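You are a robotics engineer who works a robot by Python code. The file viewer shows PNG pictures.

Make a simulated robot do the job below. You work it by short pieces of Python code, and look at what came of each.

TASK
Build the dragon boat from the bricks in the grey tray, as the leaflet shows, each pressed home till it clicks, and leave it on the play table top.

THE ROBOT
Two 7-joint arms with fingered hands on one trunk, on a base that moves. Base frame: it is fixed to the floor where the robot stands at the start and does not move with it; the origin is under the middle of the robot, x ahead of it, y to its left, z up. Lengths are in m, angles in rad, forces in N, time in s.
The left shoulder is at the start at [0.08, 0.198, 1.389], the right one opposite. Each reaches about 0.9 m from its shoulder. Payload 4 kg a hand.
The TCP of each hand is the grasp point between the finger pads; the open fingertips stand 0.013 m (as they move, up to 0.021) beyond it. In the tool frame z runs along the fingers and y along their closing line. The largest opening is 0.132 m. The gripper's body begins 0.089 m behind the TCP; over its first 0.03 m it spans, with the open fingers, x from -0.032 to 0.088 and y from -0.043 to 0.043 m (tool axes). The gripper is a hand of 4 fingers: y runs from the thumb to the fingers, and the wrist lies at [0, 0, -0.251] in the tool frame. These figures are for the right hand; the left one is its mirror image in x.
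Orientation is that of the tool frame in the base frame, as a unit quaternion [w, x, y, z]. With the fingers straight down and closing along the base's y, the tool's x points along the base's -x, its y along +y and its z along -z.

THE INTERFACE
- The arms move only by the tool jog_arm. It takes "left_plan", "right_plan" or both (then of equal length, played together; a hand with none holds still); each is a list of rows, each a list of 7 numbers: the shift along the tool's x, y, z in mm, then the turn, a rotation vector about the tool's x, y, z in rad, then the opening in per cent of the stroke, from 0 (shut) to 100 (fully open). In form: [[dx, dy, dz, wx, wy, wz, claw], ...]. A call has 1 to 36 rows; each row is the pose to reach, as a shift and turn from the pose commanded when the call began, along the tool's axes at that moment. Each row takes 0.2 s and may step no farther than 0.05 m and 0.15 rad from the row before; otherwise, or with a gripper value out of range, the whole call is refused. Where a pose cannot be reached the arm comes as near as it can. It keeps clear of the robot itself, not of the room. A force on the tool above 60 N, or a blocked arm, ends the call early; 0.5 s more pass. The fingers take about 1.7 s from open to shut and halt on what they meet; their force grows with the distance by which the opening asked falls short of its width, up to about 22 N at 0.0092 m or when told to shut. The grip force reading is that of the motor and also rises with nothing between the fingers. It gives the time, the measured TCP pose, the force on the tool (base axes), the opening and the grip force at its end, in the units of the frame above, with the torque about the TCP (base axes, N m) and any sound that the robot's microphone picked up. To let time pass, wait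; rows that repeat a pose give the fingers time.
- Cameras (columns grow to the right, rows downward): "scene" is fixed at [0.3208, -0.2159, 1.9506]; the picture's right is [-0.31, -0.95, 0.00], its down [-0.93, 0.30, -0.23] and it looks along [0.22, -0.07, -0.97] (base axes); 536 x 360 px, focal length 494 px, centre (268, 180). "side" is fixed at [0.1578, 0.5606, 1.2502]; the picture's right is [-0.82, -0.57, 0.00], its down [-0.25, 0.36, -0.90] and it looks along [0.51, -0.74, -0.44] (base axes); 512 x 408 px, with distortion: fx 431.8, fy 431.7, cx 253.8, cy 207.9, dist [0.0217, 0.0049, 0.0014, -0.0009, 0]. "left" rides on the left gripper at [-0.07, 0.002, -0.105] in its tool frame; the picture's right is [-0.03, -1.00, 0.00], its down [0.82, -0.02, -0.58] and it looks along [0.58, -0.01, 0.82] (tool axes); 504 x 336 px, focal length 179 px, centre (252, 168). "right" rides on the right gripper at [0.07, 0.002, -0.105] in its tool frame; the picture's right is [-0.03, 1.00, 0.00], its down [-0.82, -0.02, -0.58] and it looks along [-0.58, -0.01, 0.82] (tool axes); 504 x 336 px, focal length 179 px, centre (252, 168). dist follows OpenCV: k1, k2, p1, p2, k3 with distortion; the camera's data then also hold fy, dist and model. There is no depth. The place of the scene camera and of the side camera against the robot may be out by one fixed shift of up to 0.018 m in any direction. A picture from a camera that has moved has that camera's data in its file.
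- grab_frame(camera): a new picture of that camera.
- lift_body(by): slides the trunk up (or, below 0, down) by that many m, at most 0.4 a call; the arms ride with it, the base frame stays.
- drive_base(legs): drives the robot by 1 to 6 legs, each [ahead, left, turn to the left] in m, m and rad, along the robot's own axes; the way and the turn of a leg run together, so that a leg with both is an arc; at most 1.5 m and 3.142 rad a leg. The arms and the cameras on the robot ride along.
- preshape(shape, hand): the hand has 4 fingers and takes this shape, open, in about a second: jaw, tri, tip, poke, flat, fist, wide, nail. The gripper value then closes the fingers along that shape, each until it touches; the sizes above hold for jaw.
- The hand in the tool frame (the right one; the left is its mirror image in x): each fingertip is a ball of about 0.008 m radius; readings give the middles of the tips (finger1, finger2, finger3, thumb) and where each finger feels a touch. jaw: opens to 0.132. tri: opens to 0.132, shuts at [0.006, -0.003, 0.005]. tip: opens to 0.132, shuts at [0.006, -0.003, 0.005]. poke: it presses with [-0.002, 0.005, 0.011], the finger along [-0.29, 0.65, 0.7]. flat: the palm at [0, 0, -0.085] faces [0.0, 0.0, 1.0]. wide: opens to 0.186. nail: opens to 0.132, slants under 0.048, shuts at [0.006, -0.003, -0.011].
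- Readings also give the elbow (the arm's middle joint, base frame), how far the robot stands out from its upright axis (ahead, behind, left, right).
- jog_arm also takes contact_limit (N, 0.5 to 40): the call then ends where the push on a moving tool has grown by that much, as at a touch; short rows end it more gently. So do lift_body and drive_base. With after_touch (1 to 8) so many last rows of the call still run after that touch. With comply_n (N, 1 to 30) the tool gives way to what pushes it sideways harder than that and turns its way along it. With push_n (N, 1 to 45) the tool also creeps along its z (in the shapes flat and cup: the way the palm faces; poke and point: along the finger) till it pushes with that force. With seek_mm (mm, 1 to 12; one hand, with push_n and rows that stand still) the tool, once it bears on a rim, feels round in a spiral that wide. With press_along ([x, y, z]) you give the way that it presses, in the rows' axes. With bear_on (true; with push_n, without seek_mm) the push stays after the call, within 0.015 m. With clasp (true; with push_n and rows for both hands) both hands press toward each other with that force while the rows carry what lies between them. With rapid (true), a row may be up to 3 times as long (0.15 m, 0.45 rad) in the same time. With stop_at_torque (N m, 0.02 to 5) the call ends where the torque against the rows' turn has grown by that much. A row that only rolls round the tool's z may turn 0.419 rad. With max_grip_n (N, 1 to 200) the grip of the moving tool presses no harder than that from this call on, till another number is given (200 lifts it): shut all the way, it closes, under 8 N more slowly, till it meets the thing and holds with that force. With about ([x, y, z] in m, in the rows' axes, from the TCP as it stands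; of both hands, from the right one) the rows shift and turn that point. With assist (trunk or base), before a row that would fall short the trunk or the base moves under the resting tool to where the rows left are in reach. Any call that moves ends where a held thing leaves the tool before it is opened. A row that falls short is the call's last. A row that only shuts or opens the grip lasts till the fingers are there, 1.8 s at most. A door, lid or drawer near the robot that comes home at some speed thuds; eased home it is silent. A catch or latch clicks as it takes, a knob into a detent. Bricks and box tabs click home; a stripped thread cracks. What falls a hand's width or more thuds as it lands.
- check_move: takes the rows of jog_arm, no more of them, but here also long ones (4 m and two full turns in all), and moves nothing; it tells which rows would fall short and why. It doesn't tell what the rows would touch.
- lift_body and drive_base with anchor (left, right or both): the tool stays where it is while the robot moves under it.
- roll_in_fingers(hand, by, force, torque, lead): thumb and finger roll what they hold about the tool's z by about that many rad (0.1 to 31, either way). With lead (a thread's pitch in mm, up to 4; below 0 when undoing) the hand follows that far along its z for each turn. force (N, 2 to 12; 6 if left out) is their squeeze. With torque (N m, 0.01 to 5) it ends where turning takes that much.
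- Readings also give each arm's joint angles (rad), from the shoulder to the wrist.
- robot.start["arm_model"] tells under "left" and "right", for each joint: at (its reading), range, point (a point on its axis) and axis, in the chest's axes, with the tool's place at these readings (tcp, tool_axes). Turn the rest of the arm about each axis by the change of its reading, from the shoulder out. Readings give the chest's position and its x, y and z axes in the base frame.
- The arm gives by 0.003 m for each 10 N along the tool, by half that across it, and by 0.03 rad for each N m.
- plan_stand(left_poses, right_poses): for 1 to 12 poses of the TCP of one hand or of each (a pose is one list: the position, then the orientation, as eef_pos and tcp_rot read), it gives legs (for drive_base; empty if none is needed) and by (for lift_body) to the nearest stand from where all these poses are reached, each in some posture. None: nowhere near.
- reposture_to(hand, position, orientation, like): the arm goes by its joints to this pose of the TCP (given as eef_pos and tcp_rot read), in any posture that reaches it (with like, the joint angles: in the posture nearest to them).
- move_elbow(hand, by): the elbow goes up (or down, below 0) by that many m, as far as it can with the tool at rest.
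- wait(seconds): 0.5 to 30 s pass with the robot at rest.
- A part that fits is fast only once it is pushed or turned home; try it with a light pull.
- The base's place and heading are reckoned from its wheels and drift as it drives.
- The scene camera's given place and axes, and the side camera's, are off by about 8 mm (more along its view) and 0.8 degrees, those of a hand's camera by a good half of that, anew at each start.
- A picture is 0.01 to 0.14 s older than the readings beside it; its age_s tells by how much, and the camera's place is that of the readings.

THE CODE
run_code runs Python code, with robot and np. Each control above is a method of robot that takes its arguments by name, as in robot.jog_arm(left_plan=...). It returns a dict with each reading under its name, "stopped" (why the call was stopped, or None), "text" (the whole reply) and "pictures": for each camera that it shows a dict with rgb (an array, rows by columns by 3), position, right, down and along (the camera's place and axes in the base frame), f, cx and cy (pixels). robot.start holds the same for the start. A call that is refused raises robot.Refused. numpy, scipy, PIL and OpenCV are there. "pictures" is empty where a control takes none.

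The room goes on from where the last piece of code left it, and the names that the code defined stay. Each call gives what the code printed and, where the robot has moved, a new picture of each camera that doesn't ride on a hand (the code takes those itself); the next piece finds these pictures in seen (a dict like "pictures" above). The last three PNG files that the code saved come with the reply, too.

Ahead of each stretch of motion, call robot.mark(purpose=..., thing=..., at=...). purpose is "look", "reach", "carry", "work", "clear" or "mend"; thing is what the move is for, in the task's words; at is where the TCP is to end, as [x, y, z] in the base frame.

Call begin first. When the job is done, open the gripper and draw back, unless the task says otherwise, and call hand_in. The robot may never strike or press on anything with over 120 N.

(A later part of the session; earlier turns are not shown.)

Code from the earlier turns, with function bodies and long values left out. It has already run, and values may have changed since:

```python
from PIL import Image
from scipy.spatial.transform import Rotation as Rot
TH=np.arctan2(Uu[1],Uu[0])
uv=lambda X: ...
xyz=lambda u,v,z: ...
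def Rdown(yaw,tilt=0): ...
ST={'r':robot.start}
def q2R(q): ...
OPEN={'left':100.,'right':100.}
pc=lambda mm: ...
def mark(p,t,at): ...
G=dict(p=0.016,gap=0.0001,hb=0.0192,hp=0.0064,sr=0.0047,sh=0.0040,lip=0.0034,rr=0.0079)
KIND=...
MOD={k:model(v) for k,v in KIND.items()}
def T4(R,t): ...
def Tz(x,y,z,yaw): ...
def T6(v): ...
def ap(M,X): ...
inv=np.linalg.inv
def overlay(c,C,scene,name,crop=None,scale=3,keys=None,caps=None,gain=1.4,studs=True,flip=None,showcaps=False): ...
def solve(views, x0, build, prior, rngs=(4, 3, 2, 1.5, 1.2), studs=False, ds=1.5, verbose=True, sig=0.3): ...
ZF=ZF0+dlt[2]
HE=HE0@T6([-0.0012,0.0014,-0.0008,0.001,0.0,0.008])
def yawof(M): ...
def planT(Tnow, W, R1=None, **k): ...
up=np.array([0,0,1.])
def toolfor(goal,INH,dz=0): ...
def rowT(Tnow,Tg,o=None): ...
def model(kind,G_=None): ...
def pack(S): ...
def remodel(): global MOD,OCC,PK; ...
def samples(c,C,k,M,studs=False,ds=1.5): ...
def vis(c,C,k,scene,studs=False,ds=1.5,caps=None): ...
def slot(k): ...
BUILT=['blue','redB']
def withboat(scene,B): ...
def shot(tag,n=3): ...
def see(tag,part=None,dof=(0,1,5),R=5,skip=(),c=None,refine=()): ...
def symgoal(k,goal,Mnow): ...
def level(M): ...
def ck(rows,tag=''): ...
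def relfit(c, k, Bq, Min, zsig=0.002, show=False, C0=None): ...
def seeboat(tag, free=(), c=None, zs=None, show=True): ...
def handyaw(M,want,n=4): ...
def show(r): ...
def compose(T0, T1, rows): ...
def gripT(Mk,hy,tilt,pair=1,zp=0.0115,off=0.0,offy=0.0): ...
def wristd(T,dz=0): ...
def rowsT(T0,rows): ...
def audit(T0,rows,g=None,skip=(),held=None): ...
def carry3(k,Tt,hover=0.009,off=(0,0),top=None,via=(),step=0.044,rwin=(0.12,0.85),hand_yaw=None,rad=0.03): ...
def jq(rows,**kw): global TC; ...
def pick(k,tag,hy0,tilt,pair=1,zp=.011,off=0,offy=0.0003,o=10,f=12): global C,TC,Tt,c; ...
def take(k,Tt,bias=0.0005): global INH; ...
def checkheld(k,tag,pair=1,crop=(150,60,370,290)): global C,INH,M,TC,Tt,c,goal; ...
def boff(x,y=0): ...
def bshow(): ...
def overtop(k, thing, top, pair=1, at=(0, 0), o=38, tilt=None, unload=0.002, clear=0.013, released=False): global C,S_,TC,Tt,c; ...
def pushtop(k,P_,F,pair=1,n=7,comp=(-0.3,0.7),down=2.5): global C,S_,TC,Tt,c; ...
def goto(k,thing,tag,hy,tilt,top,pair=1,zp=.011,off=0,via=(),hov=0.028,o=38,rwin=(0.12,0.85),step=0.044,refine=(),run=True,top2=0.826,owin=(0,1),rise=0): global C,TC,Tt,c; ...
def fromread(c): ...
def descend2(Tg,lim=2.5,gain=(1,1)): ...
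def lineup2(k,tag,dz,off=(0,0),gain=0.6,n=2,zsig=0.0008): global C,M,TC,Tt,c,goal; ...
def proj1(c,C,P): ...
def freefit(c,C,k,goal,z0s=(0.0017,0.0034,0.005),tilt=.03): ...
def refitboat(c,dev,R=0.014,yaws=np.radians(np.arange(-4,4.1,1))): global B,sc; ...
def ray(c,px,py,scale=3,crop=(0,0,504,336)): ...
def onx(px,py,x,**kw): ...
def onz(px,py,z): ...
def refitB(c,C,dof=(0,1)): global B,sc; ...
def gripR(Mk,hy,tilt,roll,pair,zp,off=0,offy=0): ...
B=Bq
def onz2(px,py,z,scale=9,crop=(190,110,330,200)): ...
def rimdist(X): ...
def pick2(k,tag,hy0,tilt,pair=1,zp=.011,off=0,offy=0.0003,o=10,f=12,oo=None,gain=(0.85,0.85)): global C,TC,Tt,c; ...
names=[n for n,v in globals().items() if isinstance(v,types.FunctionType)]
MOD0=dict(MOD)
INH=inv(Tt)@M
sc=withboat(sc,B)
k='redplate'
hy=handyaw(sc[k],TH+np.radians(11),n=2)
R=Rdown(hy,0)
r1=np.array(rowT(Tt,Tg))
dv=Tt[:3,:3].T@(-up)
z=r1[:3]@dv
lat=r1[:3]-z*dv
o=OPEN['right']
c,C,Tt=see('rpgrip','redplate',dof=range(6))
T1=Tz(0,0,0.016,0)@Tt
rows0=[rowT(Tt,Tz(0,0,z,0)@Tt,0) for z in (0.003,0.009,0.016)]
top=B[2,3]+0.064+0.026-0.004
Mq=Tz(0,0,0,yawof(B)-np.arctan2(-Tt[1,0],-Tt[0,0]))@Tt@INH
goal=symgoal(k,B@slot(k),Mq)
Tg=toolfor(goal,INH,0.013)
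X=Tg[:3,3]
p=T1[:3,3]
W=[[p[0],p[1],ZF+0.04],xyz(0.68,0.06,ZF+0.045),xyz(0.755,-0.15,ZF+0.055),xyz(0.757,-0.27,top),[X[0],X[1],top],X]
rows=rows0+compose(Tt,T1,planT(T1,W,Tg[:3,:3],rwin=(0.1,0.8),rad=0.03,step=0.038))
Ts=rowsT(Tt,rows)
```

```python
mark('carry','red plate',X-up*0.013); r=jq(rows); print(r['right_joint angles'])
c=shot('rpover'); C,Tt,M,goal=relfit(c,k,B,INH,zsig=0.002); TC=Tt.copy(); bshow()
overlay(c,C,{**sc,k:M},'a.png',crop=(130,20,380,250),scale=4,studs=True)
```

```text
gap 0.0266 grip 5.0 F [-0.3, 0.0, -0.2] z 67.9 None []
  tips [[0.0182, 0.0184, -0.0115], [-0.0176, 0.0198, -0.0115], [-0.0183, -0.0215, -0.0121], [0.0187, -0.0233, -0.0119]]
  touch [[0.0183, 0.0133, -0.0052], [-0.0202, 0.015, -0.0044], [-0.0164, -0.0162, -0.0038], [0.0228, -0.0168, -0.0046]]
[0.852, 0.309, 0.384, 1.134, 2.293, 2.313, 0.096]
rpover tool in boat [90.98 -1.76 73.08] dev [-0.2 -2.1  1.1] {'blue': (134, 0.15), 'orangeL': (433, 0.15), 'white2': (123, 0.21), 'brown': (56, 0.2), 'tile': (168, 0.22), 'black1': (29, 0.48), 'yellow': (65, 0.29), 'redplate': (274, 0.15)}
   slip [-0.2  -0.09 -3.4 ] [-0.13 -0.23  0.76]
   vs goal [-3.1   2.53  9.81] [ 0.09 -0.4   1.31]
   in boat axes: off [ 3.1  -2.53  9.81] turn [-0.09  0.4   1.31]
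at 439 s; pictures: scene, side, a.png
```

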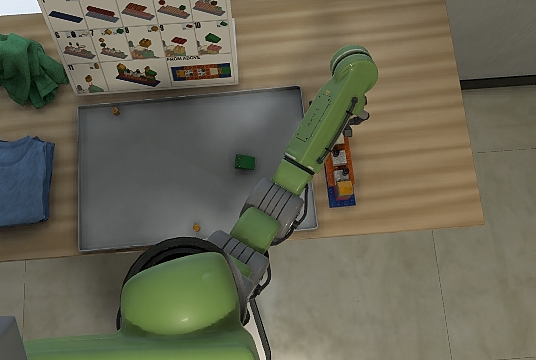

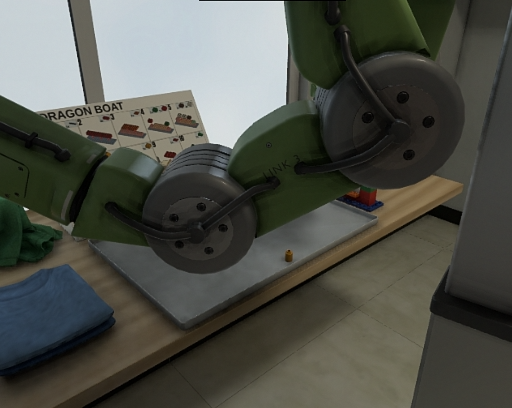

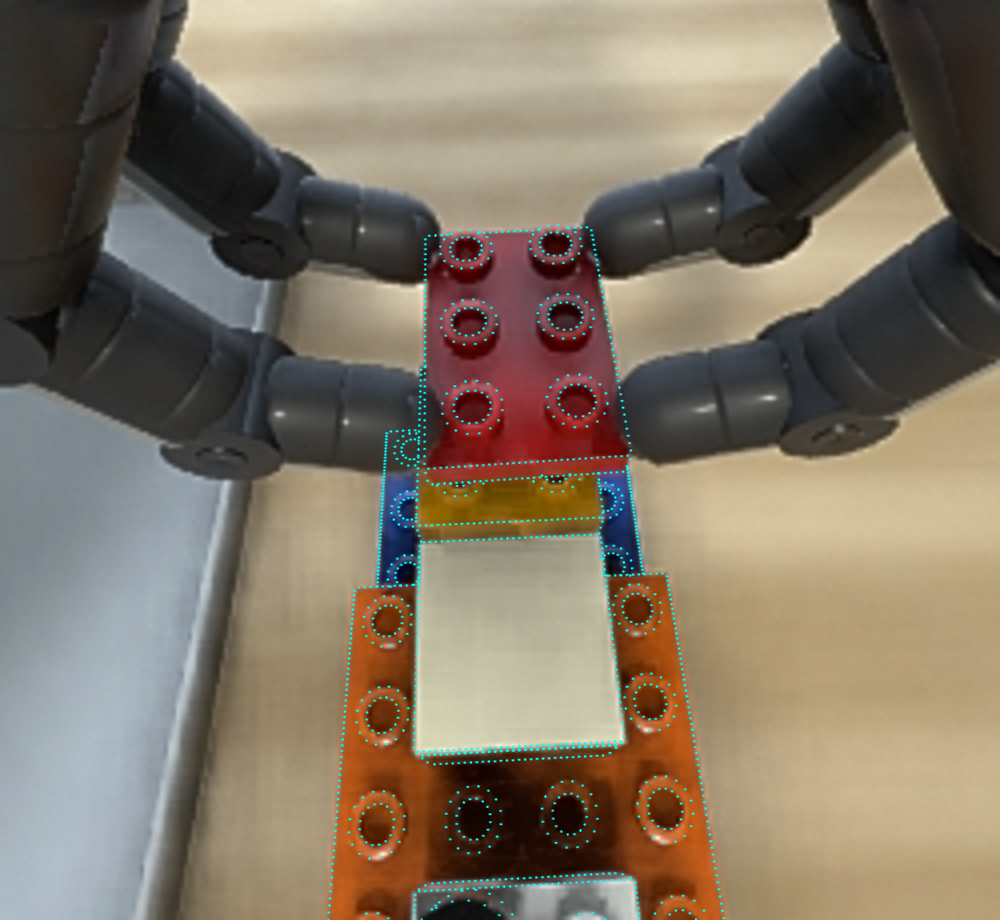

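```python
INH=inv(Tt)@M
d_,w_=lineup2(k,'rpline',0.0056,gain=0.8,zsig=0.001,n=3)
```

```text
move in boat [-2.47  2.03  0.  ] 4.21
gap 0.0266 grip 5.1 F [0.4, -0.3, -0.1] z 64.3 None []
  tips [[0.0182, 0.0184, -0.0115], [-0.0176, 0.0198, -0.0115], [-0.0183, -0.0215, -0.0121], [0.0187, -0.0233, -0.0119]]
  touch [[0.0176, 0.014, -0.0052], [-0.0206, 0.015, -0.0039], [-0.0164, -0.0159, -0.0037], [0.0221, -0.0178, -0.005]]
rpline tool in boat [88.63  1.25 68.51] dev [ 0.2 -2.   0.3] {'blue': (106, 0.18), 'orangeR': (34, 0.33), 'orangeL': (433, 0.13), 'white2': (137, 0.24), 'brown': (58, 0.36), 'tile': (165, 0.22), 'black1': (37, 0.33), 'yellow': (43, 0.25), 'redplate': (279, 0.16)}
   slip [-0.03 -0.   -0.09] [-0.09 -0.07  0.  ]
   vs goal [-0.75 -0.48  5.15] [-0.09 -0.35 -0.11]
   in boat axes: off [0.75 0.48 5.15] turn [ 0.09  0.35 -0.11]
at 440 s; pictures: scene, side
```

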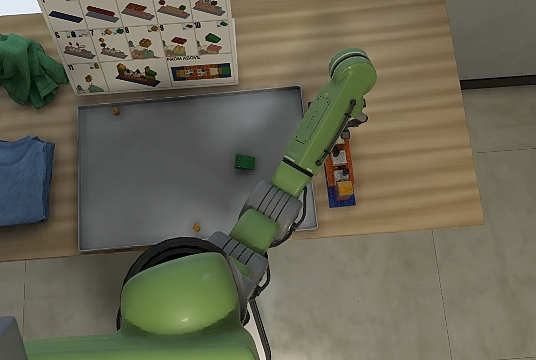

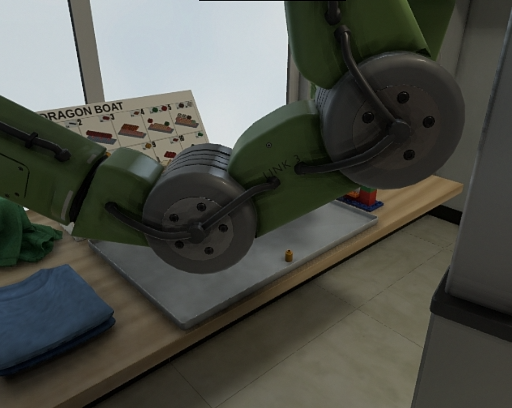

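```python
mark('work','red plate',Tt[:3,3]-up*0.005)
d=Tt[:3,:3].T@(-up); s_=Tt[:3,:3].T@(-0.65*B[:3,0]-0.3*B[:3,1]); o=OPEN['right']
r=jq([list(d*z+s_*g)+[0,0,0,o] for z,g in ((0.0,1),(0.6,1),(1.8,1),(3.0,1))])
c=shot('rpdn'); C,Tt,M,goal=relfit(c,k,B,INH,zsig=0.0015); bshow()
```

```text
gap 0.0269 grip 5.6 F [-1.0, 0.7, 3.8] z 61.9 None []
  tips [[0.0182, 0.0184, -0.0115], [-0.0176, 0.0198, -0.0115], [-0.0183, -0.0215, -0.0121], [0.0187, -0.0233, -0.0119]]
  touch [[0.0181, 0.0147, -0.0043], [-0.0208, 0.016, -0.0043], [-0.0168, -0.0162, -0.0041], [0.0199, -0.0165, -0.0049]]
rpdn tool in boat [87.4   1.04 67.18] dev [ 0.1 -1.   1.2] {'blue': (90, 0.12), 'orangeR': (40, 0.22), 'orangeL': (454, 0.16), 'white2': (139, 0.24), 'brown': (66, 0.19), 'tile': (166, 0.27), 'black1': (41, 0.39), 'yellow': (36, 0.23), 'redplate': (277, 0.15)}
   slip [-0.13  0.11 -0.23] [-0.01 -0.1   0.16]
   vs goal [ 0.38 -0.15  3.68] [ 0.05 -0.38  0.14]
   in boat axes: off [-0.38  0.15  3.68] turn [-0.05  0.38  0.14]
at 442 s; pictures: scene, side
```

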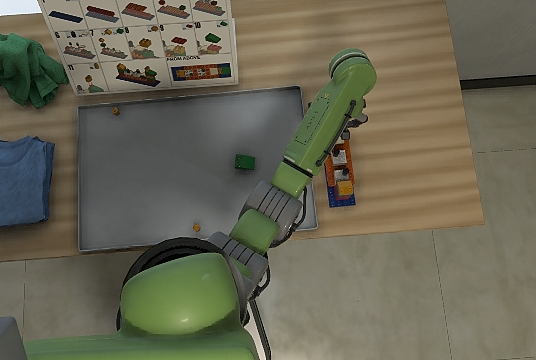

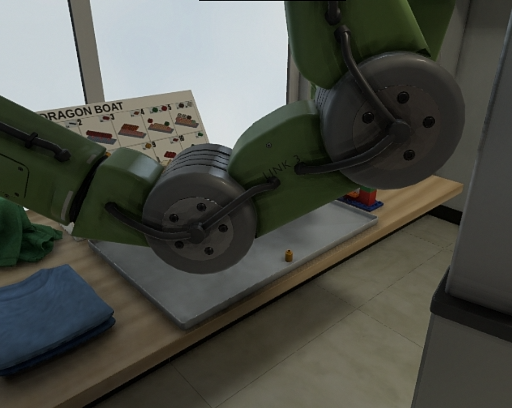

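```python
d=Tt[:3,:3].T@(-up)
r=jq([[0,0,0,0,0,0,0]]+[list(d*z)+[0,-0.022*min(1,z/5),0,0] for z in (1.6,3.2,4.8,6.4,8.0)],max_grip_n=12)
c=shot('rpmore'); C,Tt,M,goal=relfit(c,k,B,inv(Tt)@M,zsig=0.003); bshow(); print(r['right_moment'])
overlay(c,C,{**sc,k:M},'a.png',crop=(170,60,340,230),scale=5,studs=True)
```

```text
gap 0.0266 grip 11.9 F [-1.5, -1.1, 10.1] z 58.7 None ['heard: click']
  tips [[0.0182, 0.0184, -0.0115], [-0.0181, 0.0208, -0.0119], [-0.0183, -0.0215, -0.0121], [0.0187, -0.0233, -0.0119]]
  touch [[0.0173, 0.0144, -0.006], [-0.021, 0.0159, -0.0039], [-0.0162, -0.0164, -0.0042], [0.0191, -0.0178, -0.0048]]
rpmore tool in boat [87.48  0.98 63.43] dev [-0.5 -0.9  0.4] {'blue': (81, 0.18), 'orangeR': (33, 0.33), 'orangeL': (434, 0.14), 'white2': (142, 0.33), 'brown': (63, 0.32), 'tile': (170, 0.34), 'black1': (33, 0.37), 'yellow': (41, 0.4), 'redplate': (276, 0.18)}
   slip [-0.43 -0.02 -0.05] [-0.08 -0.4  -0.08]
   vs goal [-0.12 -0.11 -0.1 ] [0.07 0.48 0.18]
   in boat axes: off [ 0.12  0.11 -0.1 ] turn [-0.07 -0.48  0.18]
[0.02, 0.08, 0.01]
at 443 s; pictures: scene, side, a.png
```

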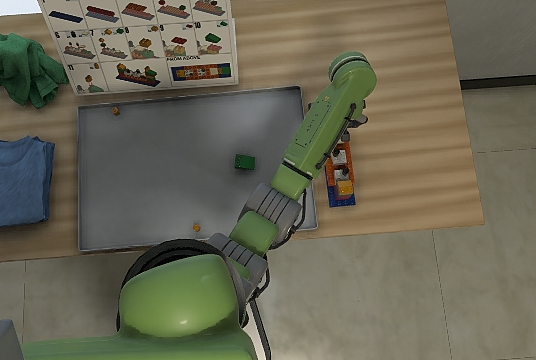

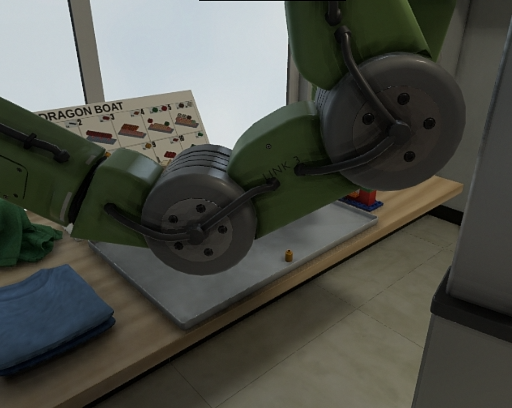

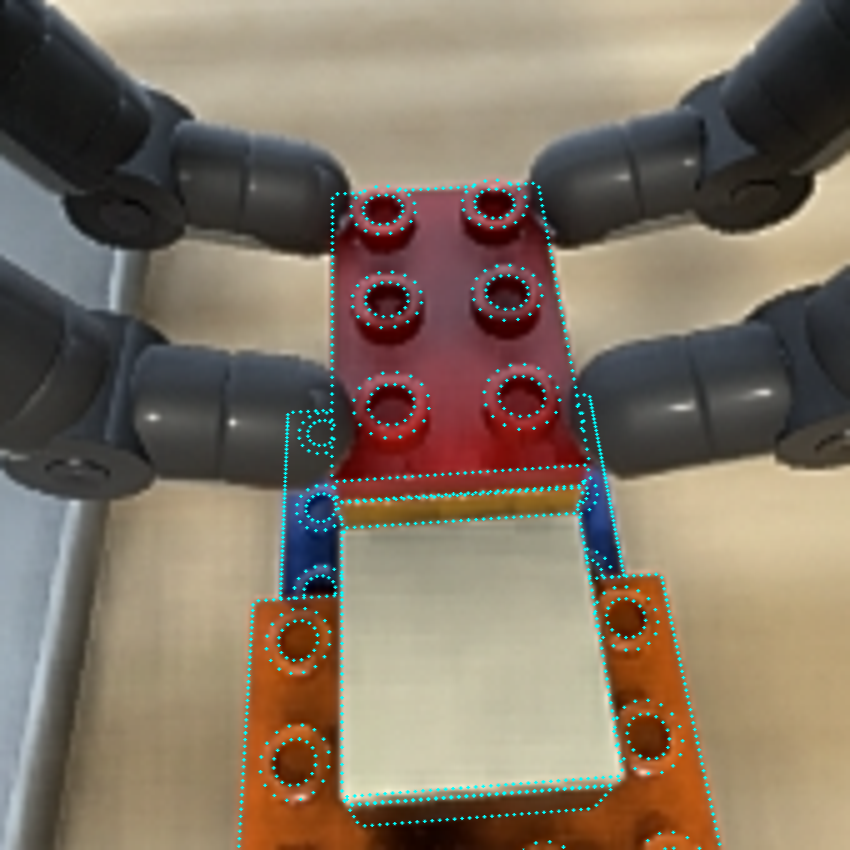

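```python
BUILT.append('redplate'); sc=withboat(sc,B)
T1=Tz(0,0,0.0006,0)@Tt; mark('clear','red plate',T1[:3,3]+up*0.045)
dv=up
rows=[rowT(TC,T1),rowT(TC,T1,pc(39))]+[rowT(TC,Tz(0,0,z,0)@T1,pc(39)) for z in (0.006,0.02,0.036,0.044)]
r=jq(rows)
k='gslope'; mark('reach','green slope',sc[k][:3,3]+up*0.015)
r=robot.preshape(shape='jaw',hand='right'); ST['r']=r; OPEN['right']=100; show(r)
c,C,Tt,S_=seeboat('jawup2',['redplate'],zs=(0,0.0015)); TC=Tt.copy()
overlay(c,C,sc,'a.png',crop=(100,0,400,260),scale=4)
hy=yawof(sc[k]); print(np.degrees(hy-TH),uv(sc[k][:3,3]))
kw=dict(pair=1,zp=.0105,off=-0.0025,hov=0.027,o=39,rwin=(0.0,0.9),top2=0.845,owin=(0,0.7))
rows=goto(k,'green slope','gshov',hy,10,TC[2,3]+0.001,run=False,**kw)
```

```text
gap 0.04 grip 0.0 F [-0.7, 0.9, 0.9] z 104.0 None []
  tips [[0.0183, 0.0281, -0.0114], [-0.0182, 0.028, -0.0111], [-0.0181, -0.028, -0.0093], [0.0178, -0.0279, -0.0116]]
  touch None
gap 0.1293 grip 0.0 F [0.4, -0.8, 0.4] z 103.6 None []
  tips [[0.0177, 0.0745, 0.0048], [-0.0184, 0.0742, 0.0065], [-0.0179, -0.0744, 0.0056], [0.0178, -0.0732, 0.0058]]
  touch None
jawup2 tool in boat [ 87.34   0.07 108.85] dev [-0.1 -1.9  1.6] {'blue': (32, 0.99), 'orangeR': (35, 0.34), 'orangeL': (150, 0.64), 'white2': (94, 0.32), 'brown': (31, 0.12), 'tile': (94, 0.35), 'black1': (34, 0.69), 'yellow': (28, 0.23), 'redplate': (156, 0.38)}
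   redplate vs slot [ 0.08  0.14 -0.2 ] [-0.29 -0.46 -1.36]
-101.82328105741793 [ 0.6908 -0.1085  0.7646]
16 rows; min wrist dist 0.400 clear ['-', '-', '-', 19.6, 20.5, '-', '-', '-', '-', '-', '-', '-', '-', 24.1, 16.7, 13.9] ('gslope', 13.9)
 every row is in reach
leaflet 150 156
at 446 s; pictures: scene, side, a.png
```

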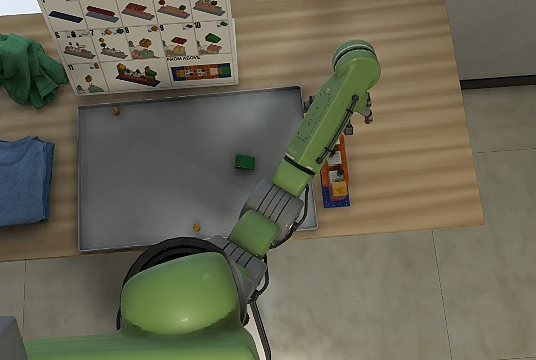

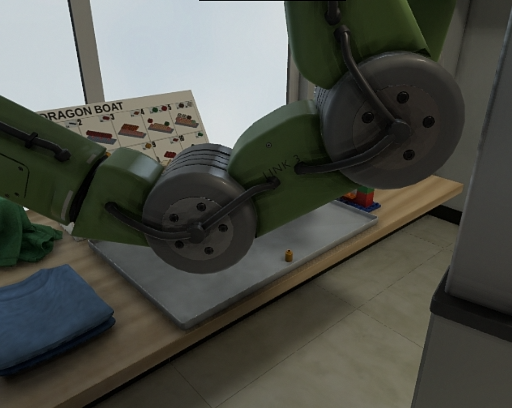

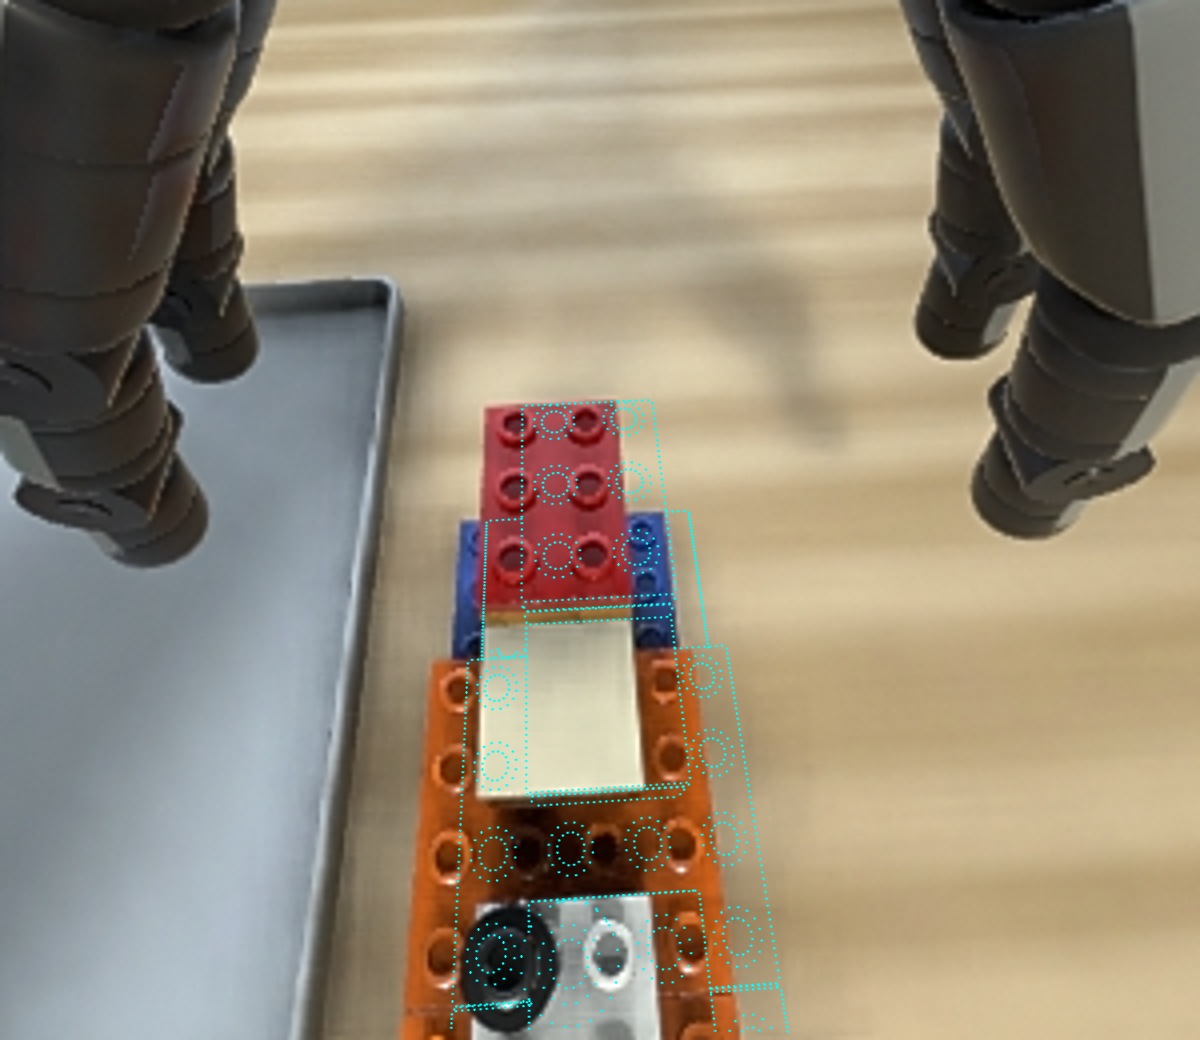

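```python
Bq,Cq=refitboat(c,(-0.0001,-0.0015,0.0005),R=0.016,yaws=np.radians(np.arange(-3,3.1,1)))
B=Bq; sc=withboat(sc,B); print(uv(B[:3,3]),np.degrees(yawof(B)-TH))
c,C,Tt,S_=seeboat('jawup2',['redplate'],c=c,zs=(0,0.0015)); TC=Tt.copy()
overlay(c,C,sc,'a.png',crop=(100,0,400,260),scale=4,studs=True)
im=seen['scene']['rgb']; Image.fromarray(im[100:220,290:400]).resize((880,960),Image.BICUBIC).save('b.png')
```

```text
(np.float64(3.8687455029003437), np.float64(1.3877787807814457e-17), np.float64(0.012000000000000025), np.float64(-0.03490658503988659))
boat moved [-0.08 11.79  0.  ] [ 0.   0.  -1.4]
{'blue': (105, 0.09), 'orangeR': (61, 0.36), 'orangeL': (424, 0.18), 'white2': (118, 0.25), 'brown': (42, 0.25), 'tile': (134, 0.2), 'black1': (51, 0.25), 'yellow': (30, 0.22), 'redplate': (304, 0.18)}
[ 0.6678 -0.3252  0.7612] -1.7893995307358832
jawup2 tool in boat [ 87.49  -8.93 108.21] dev [-0.1 -1.2  0.9] {'blue': (105, 0.09), 'orangeR': (61, 0.35), 'orangeL': (424, 0.18), 'white2': (118, 0.22), 'brown': (41, 0.23), 'tile': (134, 0.2), 'black1': (53, 0.22), 'yellow': (30, 0.23), 'redplate': (303, 0.16)}
   redplate vs slot [-0.25  0.11  0.36] [-0.1   0.07  0.26]
at 446 s; pictures: a.png, b.png
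```

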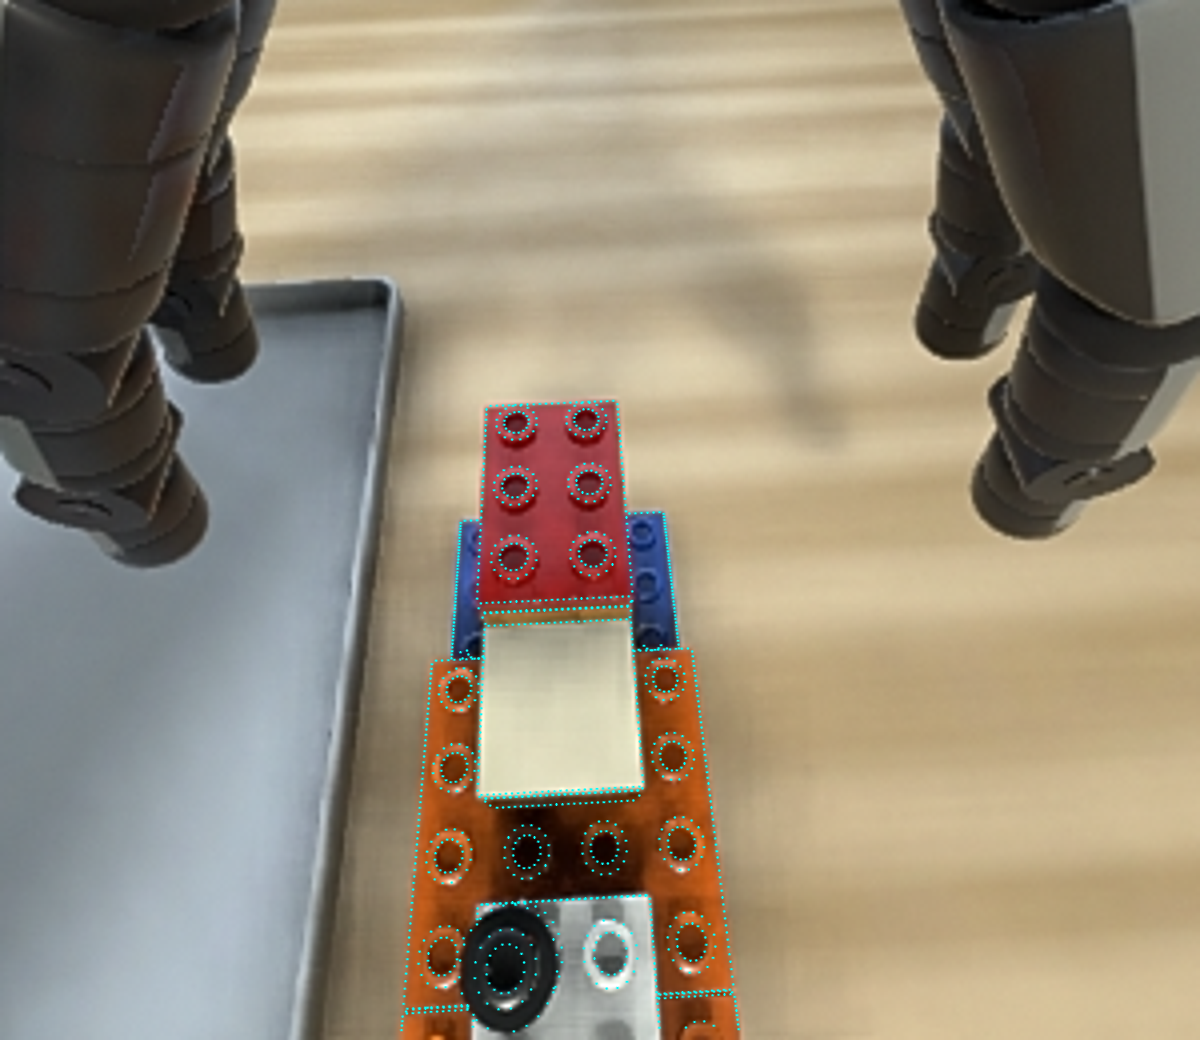

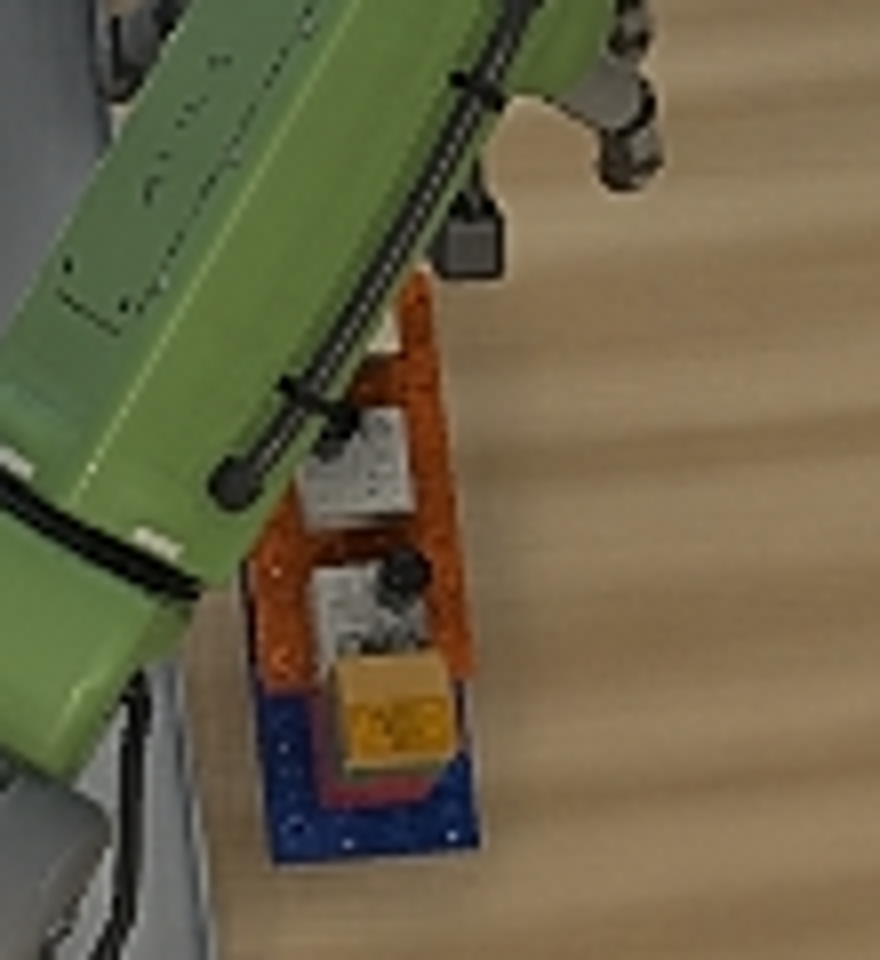

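```python
kw=dict(pair=1,zp=.0105,off=-0.0025,hov=0.027,o=39,rwin=(0.0,0.9),top2=0.845,owin=(0,0.7),via=[xyz(0.735,-0.24,TC[2,3]+0.001)])
Tg=gripT(sc[k],hy,10,1,.0105,-0.0025); X=Tg[:3,3]+up*0.027
rows=planT(TC,[xyz(0.735,-0.24,TC[2,3]+0.001),[X[0],X[1],0.845],X],Tg[:3,:3],op=pc(39),rwin=(0.0,0.9),owin=(0,0.7),rad=0.03,step=0.044)
audit(TC,rows)
mark('reach','green slope',Tg[:3,3]); r=jq(rows); print(r['right_joint angles'])
c,C,Tt=see('gshov','gslope',skip=()); TC=Tt.copy()
overlay(c,C,sc,'a.png',crop=(100,30,420,310),scale=3,studs=True)
```

```text
16 rows; min wrist dist 0.400 clear ['-', '-', '-', 24.6, 24.9, '-', '-', '-', '-', '-', '-', '-', '-', 24.1, 16.7, 13.9] ('gslope', 13.9)
 every row is in reach
gap 0.0369 grip 0.1 F [0.4, 0.9, -0.5] z 44.8 None []
  tips [[0.018, 0.0272, 0.0047], [-0.018, 0.0275, 0.0051], [-0.0184, -0.0273, 0.0046], [0.0182, -0.0272, 0.0057]]
  touch None
[0.309, -0.087, 0.171, 1.868, 1.904, 2.578, 2.122]
pts 892 med|e| 0.197 inl 0.84
gslope moved [2.64 0.72 0.  ] [ 0.  0. -0.]
tool uv [ 0.6884 -0.1225] over floor 45.9 z [-0.0734 -0.1621 -0.984 ] dev [ 0.8 -2.7  0.8]
  in tool [19.57  0.32 43.12] yaw -179.94
at 451 s; pictures: scene, side, a.png
```

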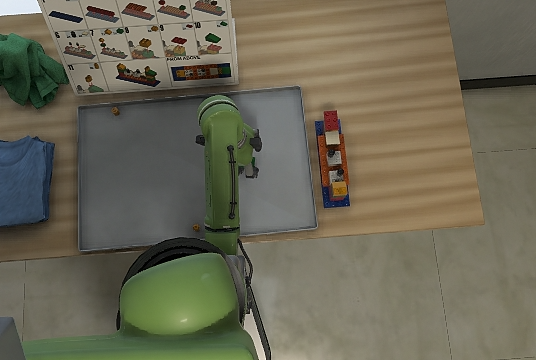

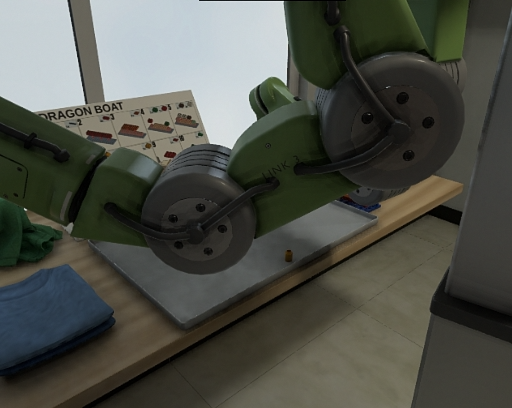

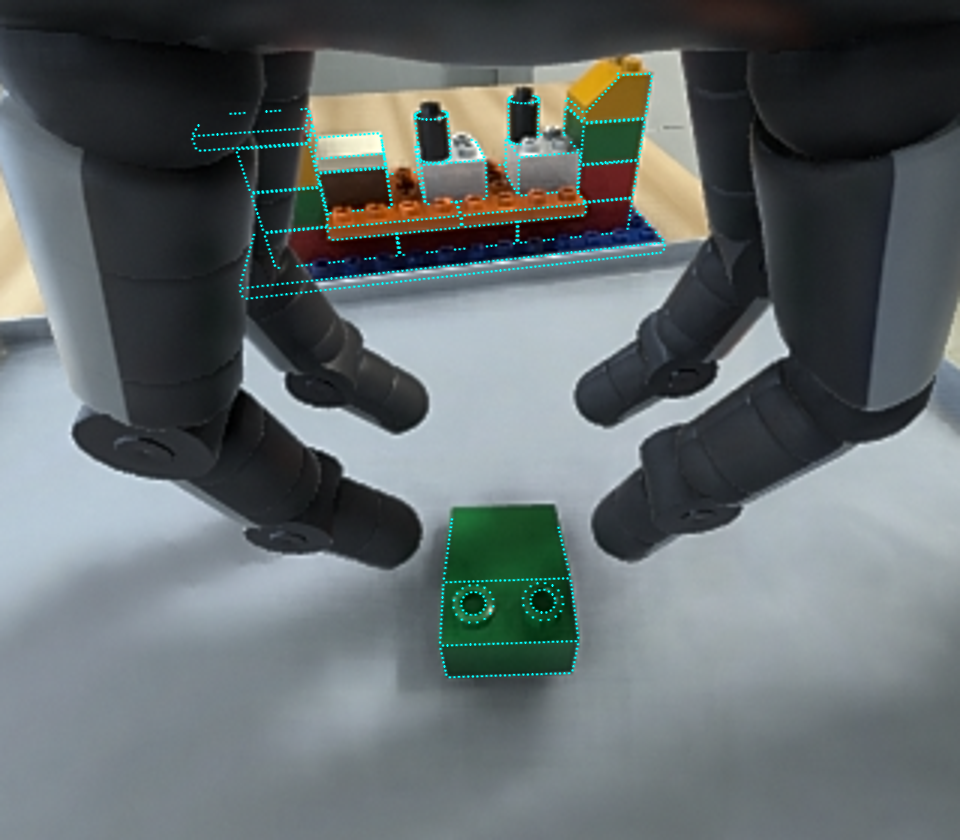

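```python
r=pick2(k,'gsgrip',hy,10,pair=1,zp=.0105,off=-0.002)
```

```text
[('rim', 107.3), ('orangeL', 135.1), ('blue', 137.2)]
gap 0.037 grip 0.1 F [0.1, 0.3, -0.1] z 17.0 None []
  tips [[0.018, 0.0272, 0.0047], [-0.018, 0.0275, 0.0051], [-0.0184, -0.0273, 0.0046], [0.0181, -0.0268, 0.0055]]
  touch [None, None, None, [0.0228, -0.0295, 0.0137]]
pts 729 med|e| 0.276 inl 0.77
gslope moved [-0.3   0.65  0.  ] [ 0.    0.   -0.04]
tool uv [ 0.6886 -0.1259] over floor 18.1 z [-0.0633 -0.1572 -0.9855] dev [ 1.1 -3.7  0.1]
  in tool [18.   -0.21 15.32] yaw 179.93
pivot error in tool [0.1 0.5 0.3]
gap 0.0247 grip 6.5 F [0.2, 0.5, 0.9] z 16.6 None []
  tips [[0.0179, 0.0207, 0.0052], [-0.0175, 0.0072, 0.0005], [-0.0173, -0.0067, -0.0001], [0.0179, -0.0213, 0.0049]]
  touch [[0.0192, 0.0166, 0.0058], None, None, [0.018, -0.0159, 0.0052]]
pts 522 med|e| 0.349 inl 0.73
gslope moved [ 8.26  0.12 -0.15] [-0.43 -0.39 -1.22]
tool uv [ 0.689  -0.1233] over floor 19.9 z [-0.0589 -0.1508 -0.9868] dev [ 1.8 -1.2  2.2]
  in tool [ 7.44  0.07 19.06] yaw -178.73
pivot in part [-12.6  -0.5  12.3]
at 453 s; pictures: scene, side, a.png
```

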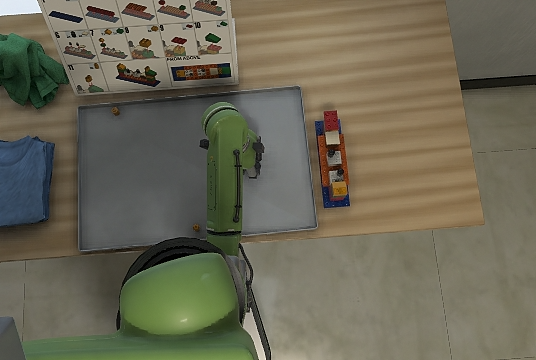

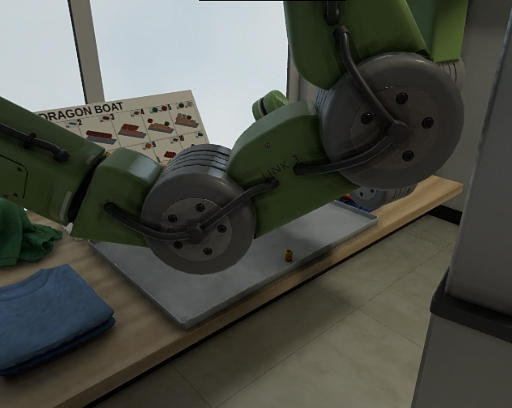

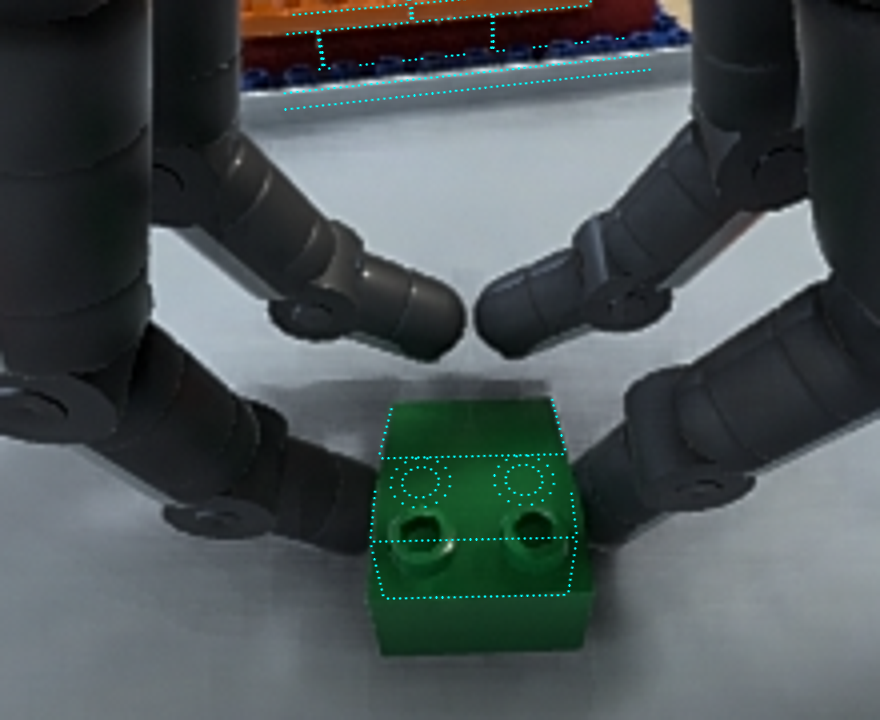

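```python
def desc(m):
    for x in m: print(type(x), [getattr(y,'shape',y) if not isinstance(y,(list,tuple)) else len(y) for y in (x.values() if isinstance(x,dict) else x)] , list(x.keys()) if isinstance(x,dict) else '')
desc(MOD['gslope'][:3]); desc(MOD0['gslope'][:3]); print(len(MOD['gslope']),len(MOD0['gslope']))
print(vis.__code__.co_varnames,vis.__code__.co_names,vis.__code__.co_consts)
```

```text
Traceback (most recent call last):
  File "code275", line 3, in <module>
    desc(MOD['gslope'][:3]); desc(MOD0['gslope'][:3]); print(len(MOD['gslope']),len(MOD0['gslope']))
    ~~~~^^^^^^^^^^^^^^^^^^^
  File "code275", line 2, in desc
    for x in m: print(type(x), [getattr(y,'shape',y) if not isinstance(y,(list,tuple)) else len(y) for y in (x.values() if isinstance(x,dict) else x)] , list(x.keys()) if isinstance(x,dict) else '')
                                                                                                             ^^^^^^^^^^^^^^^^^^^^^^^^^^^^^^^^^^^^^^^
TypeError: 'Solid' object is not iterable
at 453 s; pictures: none, as the robot has not moved
```

```python
for m in (MOD['gslope'][0],MOD0['gslope'][0]):
    print({k_:getattr(v,'shape',v) for k_,v in vars(m).items()})
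print(len(MOD['gslope']),len(MOD0['gslope']))
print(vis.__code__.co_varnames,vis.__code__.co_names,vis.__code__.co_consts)
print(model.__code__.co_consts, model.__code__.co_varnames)
```

```text
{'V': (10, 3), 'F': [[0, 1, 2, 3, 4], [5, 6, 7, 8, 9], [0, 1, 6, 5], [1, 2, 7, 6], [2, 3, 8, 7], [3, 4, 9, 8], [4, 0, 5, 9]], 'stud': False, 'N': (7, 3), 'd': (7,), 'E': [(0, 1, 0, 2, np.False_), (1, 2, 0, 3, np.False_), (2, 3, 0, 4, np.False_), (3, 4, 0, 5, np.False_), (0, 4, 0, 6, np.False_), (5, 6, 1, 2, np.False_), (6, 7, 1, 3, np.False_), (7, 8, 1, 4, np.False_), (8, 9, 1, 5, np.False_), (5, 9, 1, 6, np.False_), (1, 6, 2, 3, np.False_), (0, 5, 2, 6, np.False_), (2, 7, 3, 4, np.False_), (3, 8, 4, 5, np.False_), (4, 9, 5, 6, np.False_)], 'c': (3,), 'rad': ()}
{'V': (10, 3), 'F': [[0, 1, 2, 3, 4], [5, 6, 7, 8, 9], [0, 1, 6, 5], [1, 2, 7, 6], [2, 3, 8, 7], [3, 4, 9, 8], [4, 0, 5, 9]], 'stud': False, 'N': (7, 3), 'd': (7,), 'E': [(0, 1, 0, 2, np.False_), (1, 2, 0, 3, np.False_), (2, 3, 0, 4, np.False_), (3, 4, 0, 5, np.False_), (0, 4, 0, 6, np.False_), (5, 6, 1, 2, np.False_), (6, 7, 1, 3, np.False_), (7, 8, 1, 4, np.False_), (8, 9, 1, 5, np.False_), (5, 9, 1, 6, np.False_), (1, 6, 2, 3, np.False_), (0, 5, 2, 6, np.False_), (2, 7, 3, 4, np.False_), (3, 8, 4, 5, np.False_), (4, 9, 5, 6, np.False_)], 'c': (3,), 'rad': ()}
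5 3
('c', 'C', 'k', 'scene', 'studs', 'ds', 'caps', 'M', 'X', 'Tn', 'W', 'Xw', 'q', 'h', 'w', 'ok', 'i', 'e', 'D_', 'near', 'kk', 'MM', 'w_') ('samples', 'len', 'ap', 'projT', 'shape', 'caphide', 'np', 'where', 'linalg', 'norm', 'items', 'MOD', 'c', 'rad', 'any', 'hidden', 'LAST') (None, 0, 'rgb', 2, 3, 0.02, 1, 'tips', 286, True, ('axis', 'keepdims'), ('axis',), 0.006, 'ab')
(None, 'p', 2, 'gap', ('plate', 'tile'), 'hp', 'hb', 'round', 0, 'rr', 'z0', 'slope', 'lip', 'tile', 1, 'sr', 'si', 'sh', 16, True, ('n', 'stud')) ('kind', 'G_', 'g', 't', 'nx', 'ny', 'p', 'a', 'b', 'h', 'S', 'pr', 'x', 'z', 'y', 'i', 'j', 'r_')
at 453 s; pictures: none, as the robot has not moved
```

```python
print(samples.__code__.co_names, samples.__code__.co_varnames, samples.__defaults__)
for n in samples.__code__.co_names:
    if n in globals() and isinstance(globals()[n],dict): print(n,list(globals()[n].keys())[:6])
print([ {k_:getattr(v,'shape',v) for k_,v in vars(m).items() if k_ in('stud','rad')} for m in MOD['gslope']],[len(MOD[j]) for j in ('yellow','redplate','yround1')])
```

```text
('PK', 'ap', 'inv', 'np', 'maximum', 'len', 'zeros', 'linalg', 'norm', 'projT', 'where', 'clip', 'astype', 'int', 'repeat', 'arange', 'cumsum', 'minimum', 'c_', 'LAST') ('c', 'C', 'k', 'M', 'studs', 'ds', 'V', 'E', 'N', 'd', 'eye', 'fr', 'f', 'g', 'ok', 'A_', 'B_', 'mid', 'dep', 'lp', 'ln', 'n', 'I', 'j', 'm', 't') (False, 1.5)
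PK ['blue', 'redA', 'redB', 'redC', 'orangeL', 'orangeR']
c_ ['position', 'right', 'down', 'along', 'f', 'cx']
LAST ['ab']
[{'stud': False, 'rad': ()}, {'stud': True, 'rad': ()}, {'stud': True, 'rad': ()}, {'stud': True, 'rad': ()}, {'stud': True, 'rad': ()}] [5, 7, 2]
at 453 s; pictures: none, as the robot has not moved
```

```python
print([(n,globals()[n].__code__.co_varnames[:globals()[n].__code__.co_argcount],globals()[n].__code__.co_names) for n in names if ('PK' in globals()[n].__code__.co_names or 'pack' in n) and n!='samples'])
print([getattr(x,'shape',x) for x in PK['gslope']], [getattr(x,'shape',x) for x in PK['yellow']])
```

```text
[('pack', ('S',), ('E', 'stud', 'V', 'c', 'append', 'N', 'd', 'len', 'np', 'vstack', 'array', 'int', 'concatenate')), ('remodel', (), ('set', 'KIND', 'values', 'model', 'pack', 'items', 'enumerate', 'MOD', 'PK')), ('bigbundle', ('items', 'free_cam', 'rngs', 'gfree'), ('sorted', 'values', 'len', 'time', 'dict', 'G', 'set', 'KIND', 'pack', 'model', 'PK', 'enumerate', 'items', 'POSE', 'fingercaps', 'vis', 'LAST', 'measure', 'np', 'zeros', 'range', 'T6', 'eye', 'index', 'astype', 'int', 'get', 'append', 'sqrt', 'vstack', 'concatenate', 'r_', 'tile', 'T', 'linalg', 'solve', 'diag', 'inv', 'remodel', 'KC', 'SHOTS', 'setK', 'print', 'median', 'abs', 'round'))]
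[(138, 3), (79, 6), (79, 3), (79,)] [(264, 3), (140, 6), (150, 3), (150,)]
at 453 s; pictures: none, as the robot has not moved
```

```python
for kk in ('yslope','gslope'):
    MOD[kk]=MOD0[kk]
    m=model(KIND[kk],G); PK[kk]=pack(m); MOD[kk]=[m[0]]+list(MOD0[kk][1:])
print([getattr(x,'shape',x) for x in PK['gslope']])
# start again from the pose in the tool that was seen just before the pinch
C=fromread(c)@HE; Tt=C@inv(HE)
Mh=level(Tt@T4(Tt[:3,:3].T@Rot.from_euler('z',hy).as_matrix(),[0.018,-0.0002,0.0153]))
def build(x): return [C],[{**sc,k:Mh@T6(x)}]
x,sg,info=solve([(c,[k])],np.zeros(6),build,lambda x:x/np.array([.003,.003,.002,.02,.02,.05]),rngs=(3,2.5,2,1.5,1.2,1.2),studs=True,verbose=False)
sc[k]=Mh@T6(x); print(np.round(x*1000,1),info,np.round((inv(Tt)@sc[k])[:3,3]*1000,2),'over floor',(sc[k][2,3]-ZF)*1000,'pivot in part',np.round(ap(inv(sc[k])@Tt,[.018,0,.005])*1000,1))
TC=Tt.copy()
overlay(c,C,sc,'a.png',crop=(170,70,340,200),scale=6,studs=True,keys=[k])
```

```text
[(138, 3), (79, 6), (79, 3), (79,)]
[ -0.1   0.2   1.4  -5.5 -10.4   3.9] {(0, 'gslope'): (214, np.float64(0.19410745489405182))} [17.88  0.02 13.89] over floor 1.6078521078785046 pivot in part [-1.5 -0.1  8.8]
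at 453 s; pictures: a.png
```

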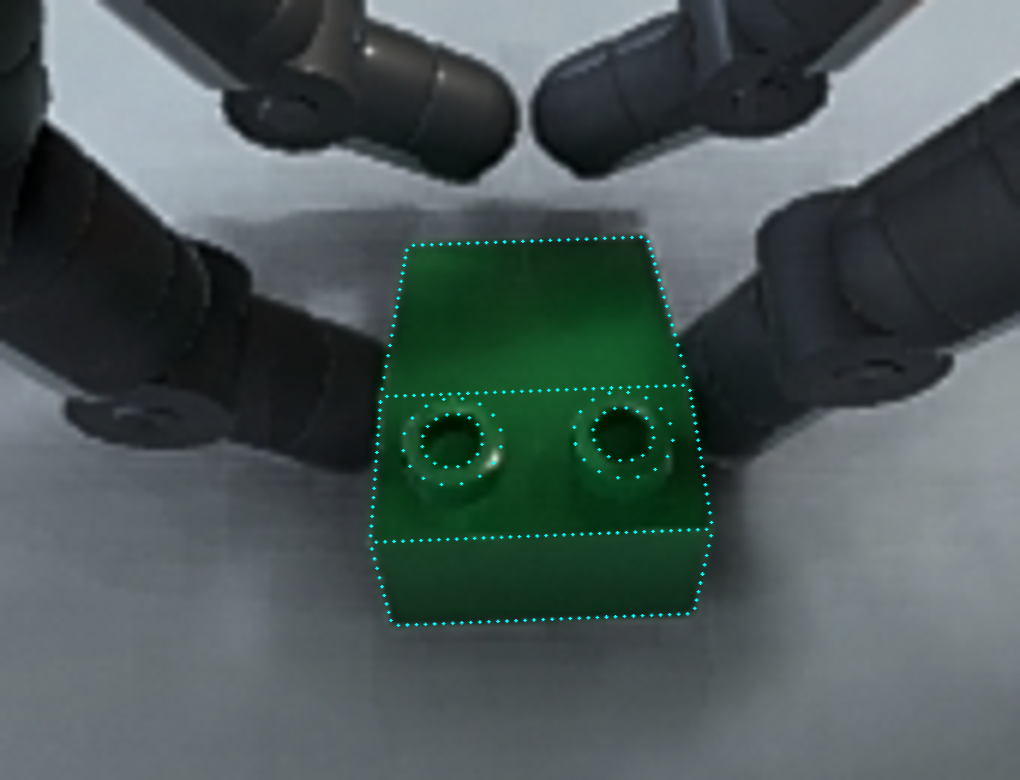

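```python
take(k,Tt,bias=0.001)
rows,Xg=carry3(k,Tt,hover=0.012,step=0.042,top=B[2,3]+0.0704+0.017+0.024,via=[xyz(0.755,-0.25,0)],rwin=(0.12,0.85))
audit(Tt,rows,g=0.028); Ts=rowsT(Tt,rows); print(np.round([(inv(B)@T@INH)[:3,3]*1000 for T in Ts[-8:]],1))
```

```text
INH [17.29 -0.   15.  ]
top 0.873 hand yaw -1.9
under ['-', '-', '-', '-', '-', '-', '-', '-', '-', '-', '-', '-', '-', '-', 19, 19, 18, 15, 10, 8]
20 rows; min wrist dist 0.402 clear ['-', '-', '-', '-', '-', '-', '-', '-', '-', '-', '-', '-', '-', '-', 21.6, 20.1, 19.1, 17.2, 13.1, 11.1] ('redplate', 11.1)
 every row is in reach
[[70.1 81.  91.7]
 [74.9 62.7 93.4]
 [78.6 44.  93.7]
 [82.  26.9 93.7]
 [85.1 12.9 92.8]
 [87.3  3.  90. ]
 [88.  -0.  84.7]
 [88.  -0.  82.4]]
at 453 s; pictures: scene, side
```

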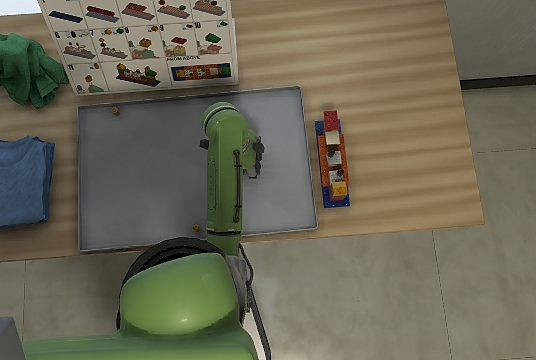

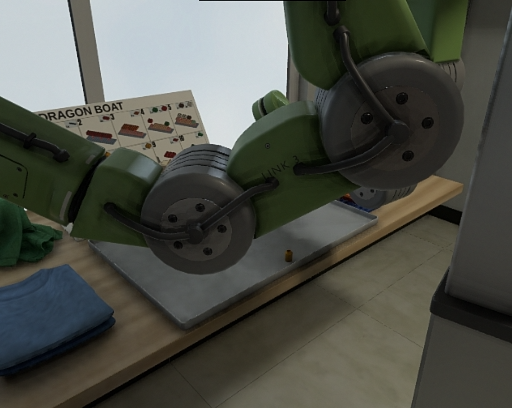

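```python
mark('carry','green slope',Xg); r=jq(rows); print(r['right_joint angles'])
e=checkheld(k,'gsover',pair=1,crop=(150,20,360,230)); bshow()
```

```text
gap 0.0238 grip 5.6 F [0.9, -0.2, 0.2] z 94.8 None []
  tips [[0.0179, 0.022, 0.0058], [-0.0174, 0.012, 0.0016], [-0.018, -0.0127, 0.0023], [0.0179, -0.0213, 0.0049]]
  touch [[0.0178, 0.0154, 0.0051], None, None, [0.0182, -0.0153, 0.0046]]
[0.871, 0.257, 0.323, 1.381, 2.398, 2.304, 0.133]
gsover tool in boat [104.26  -2.28  99.44] dev [ 0.1 -2.   0.6] {'blue': (169, 0.16), 'orangeL': (301, 0.13), 'brown': (61, 0.29), 'tile': (170, 0.23), 'yellow': (38, 0.3), 'redplate': (83, 0.19), 'gslope': (223, 0.19)}
   slip [-0.99  0.41  0.8 ] [ 0.1  -0.23 -0.08]
   vs goal [ 0.71 -1.76 12.19] [-0.07 -0.06 -0.4 ]
   in boat axes: off [ 0.71 -1.76 12.19] turn [-0.07 -0.06 -0.4 ]
at 458 s; pictures: scene, side, a.png
```

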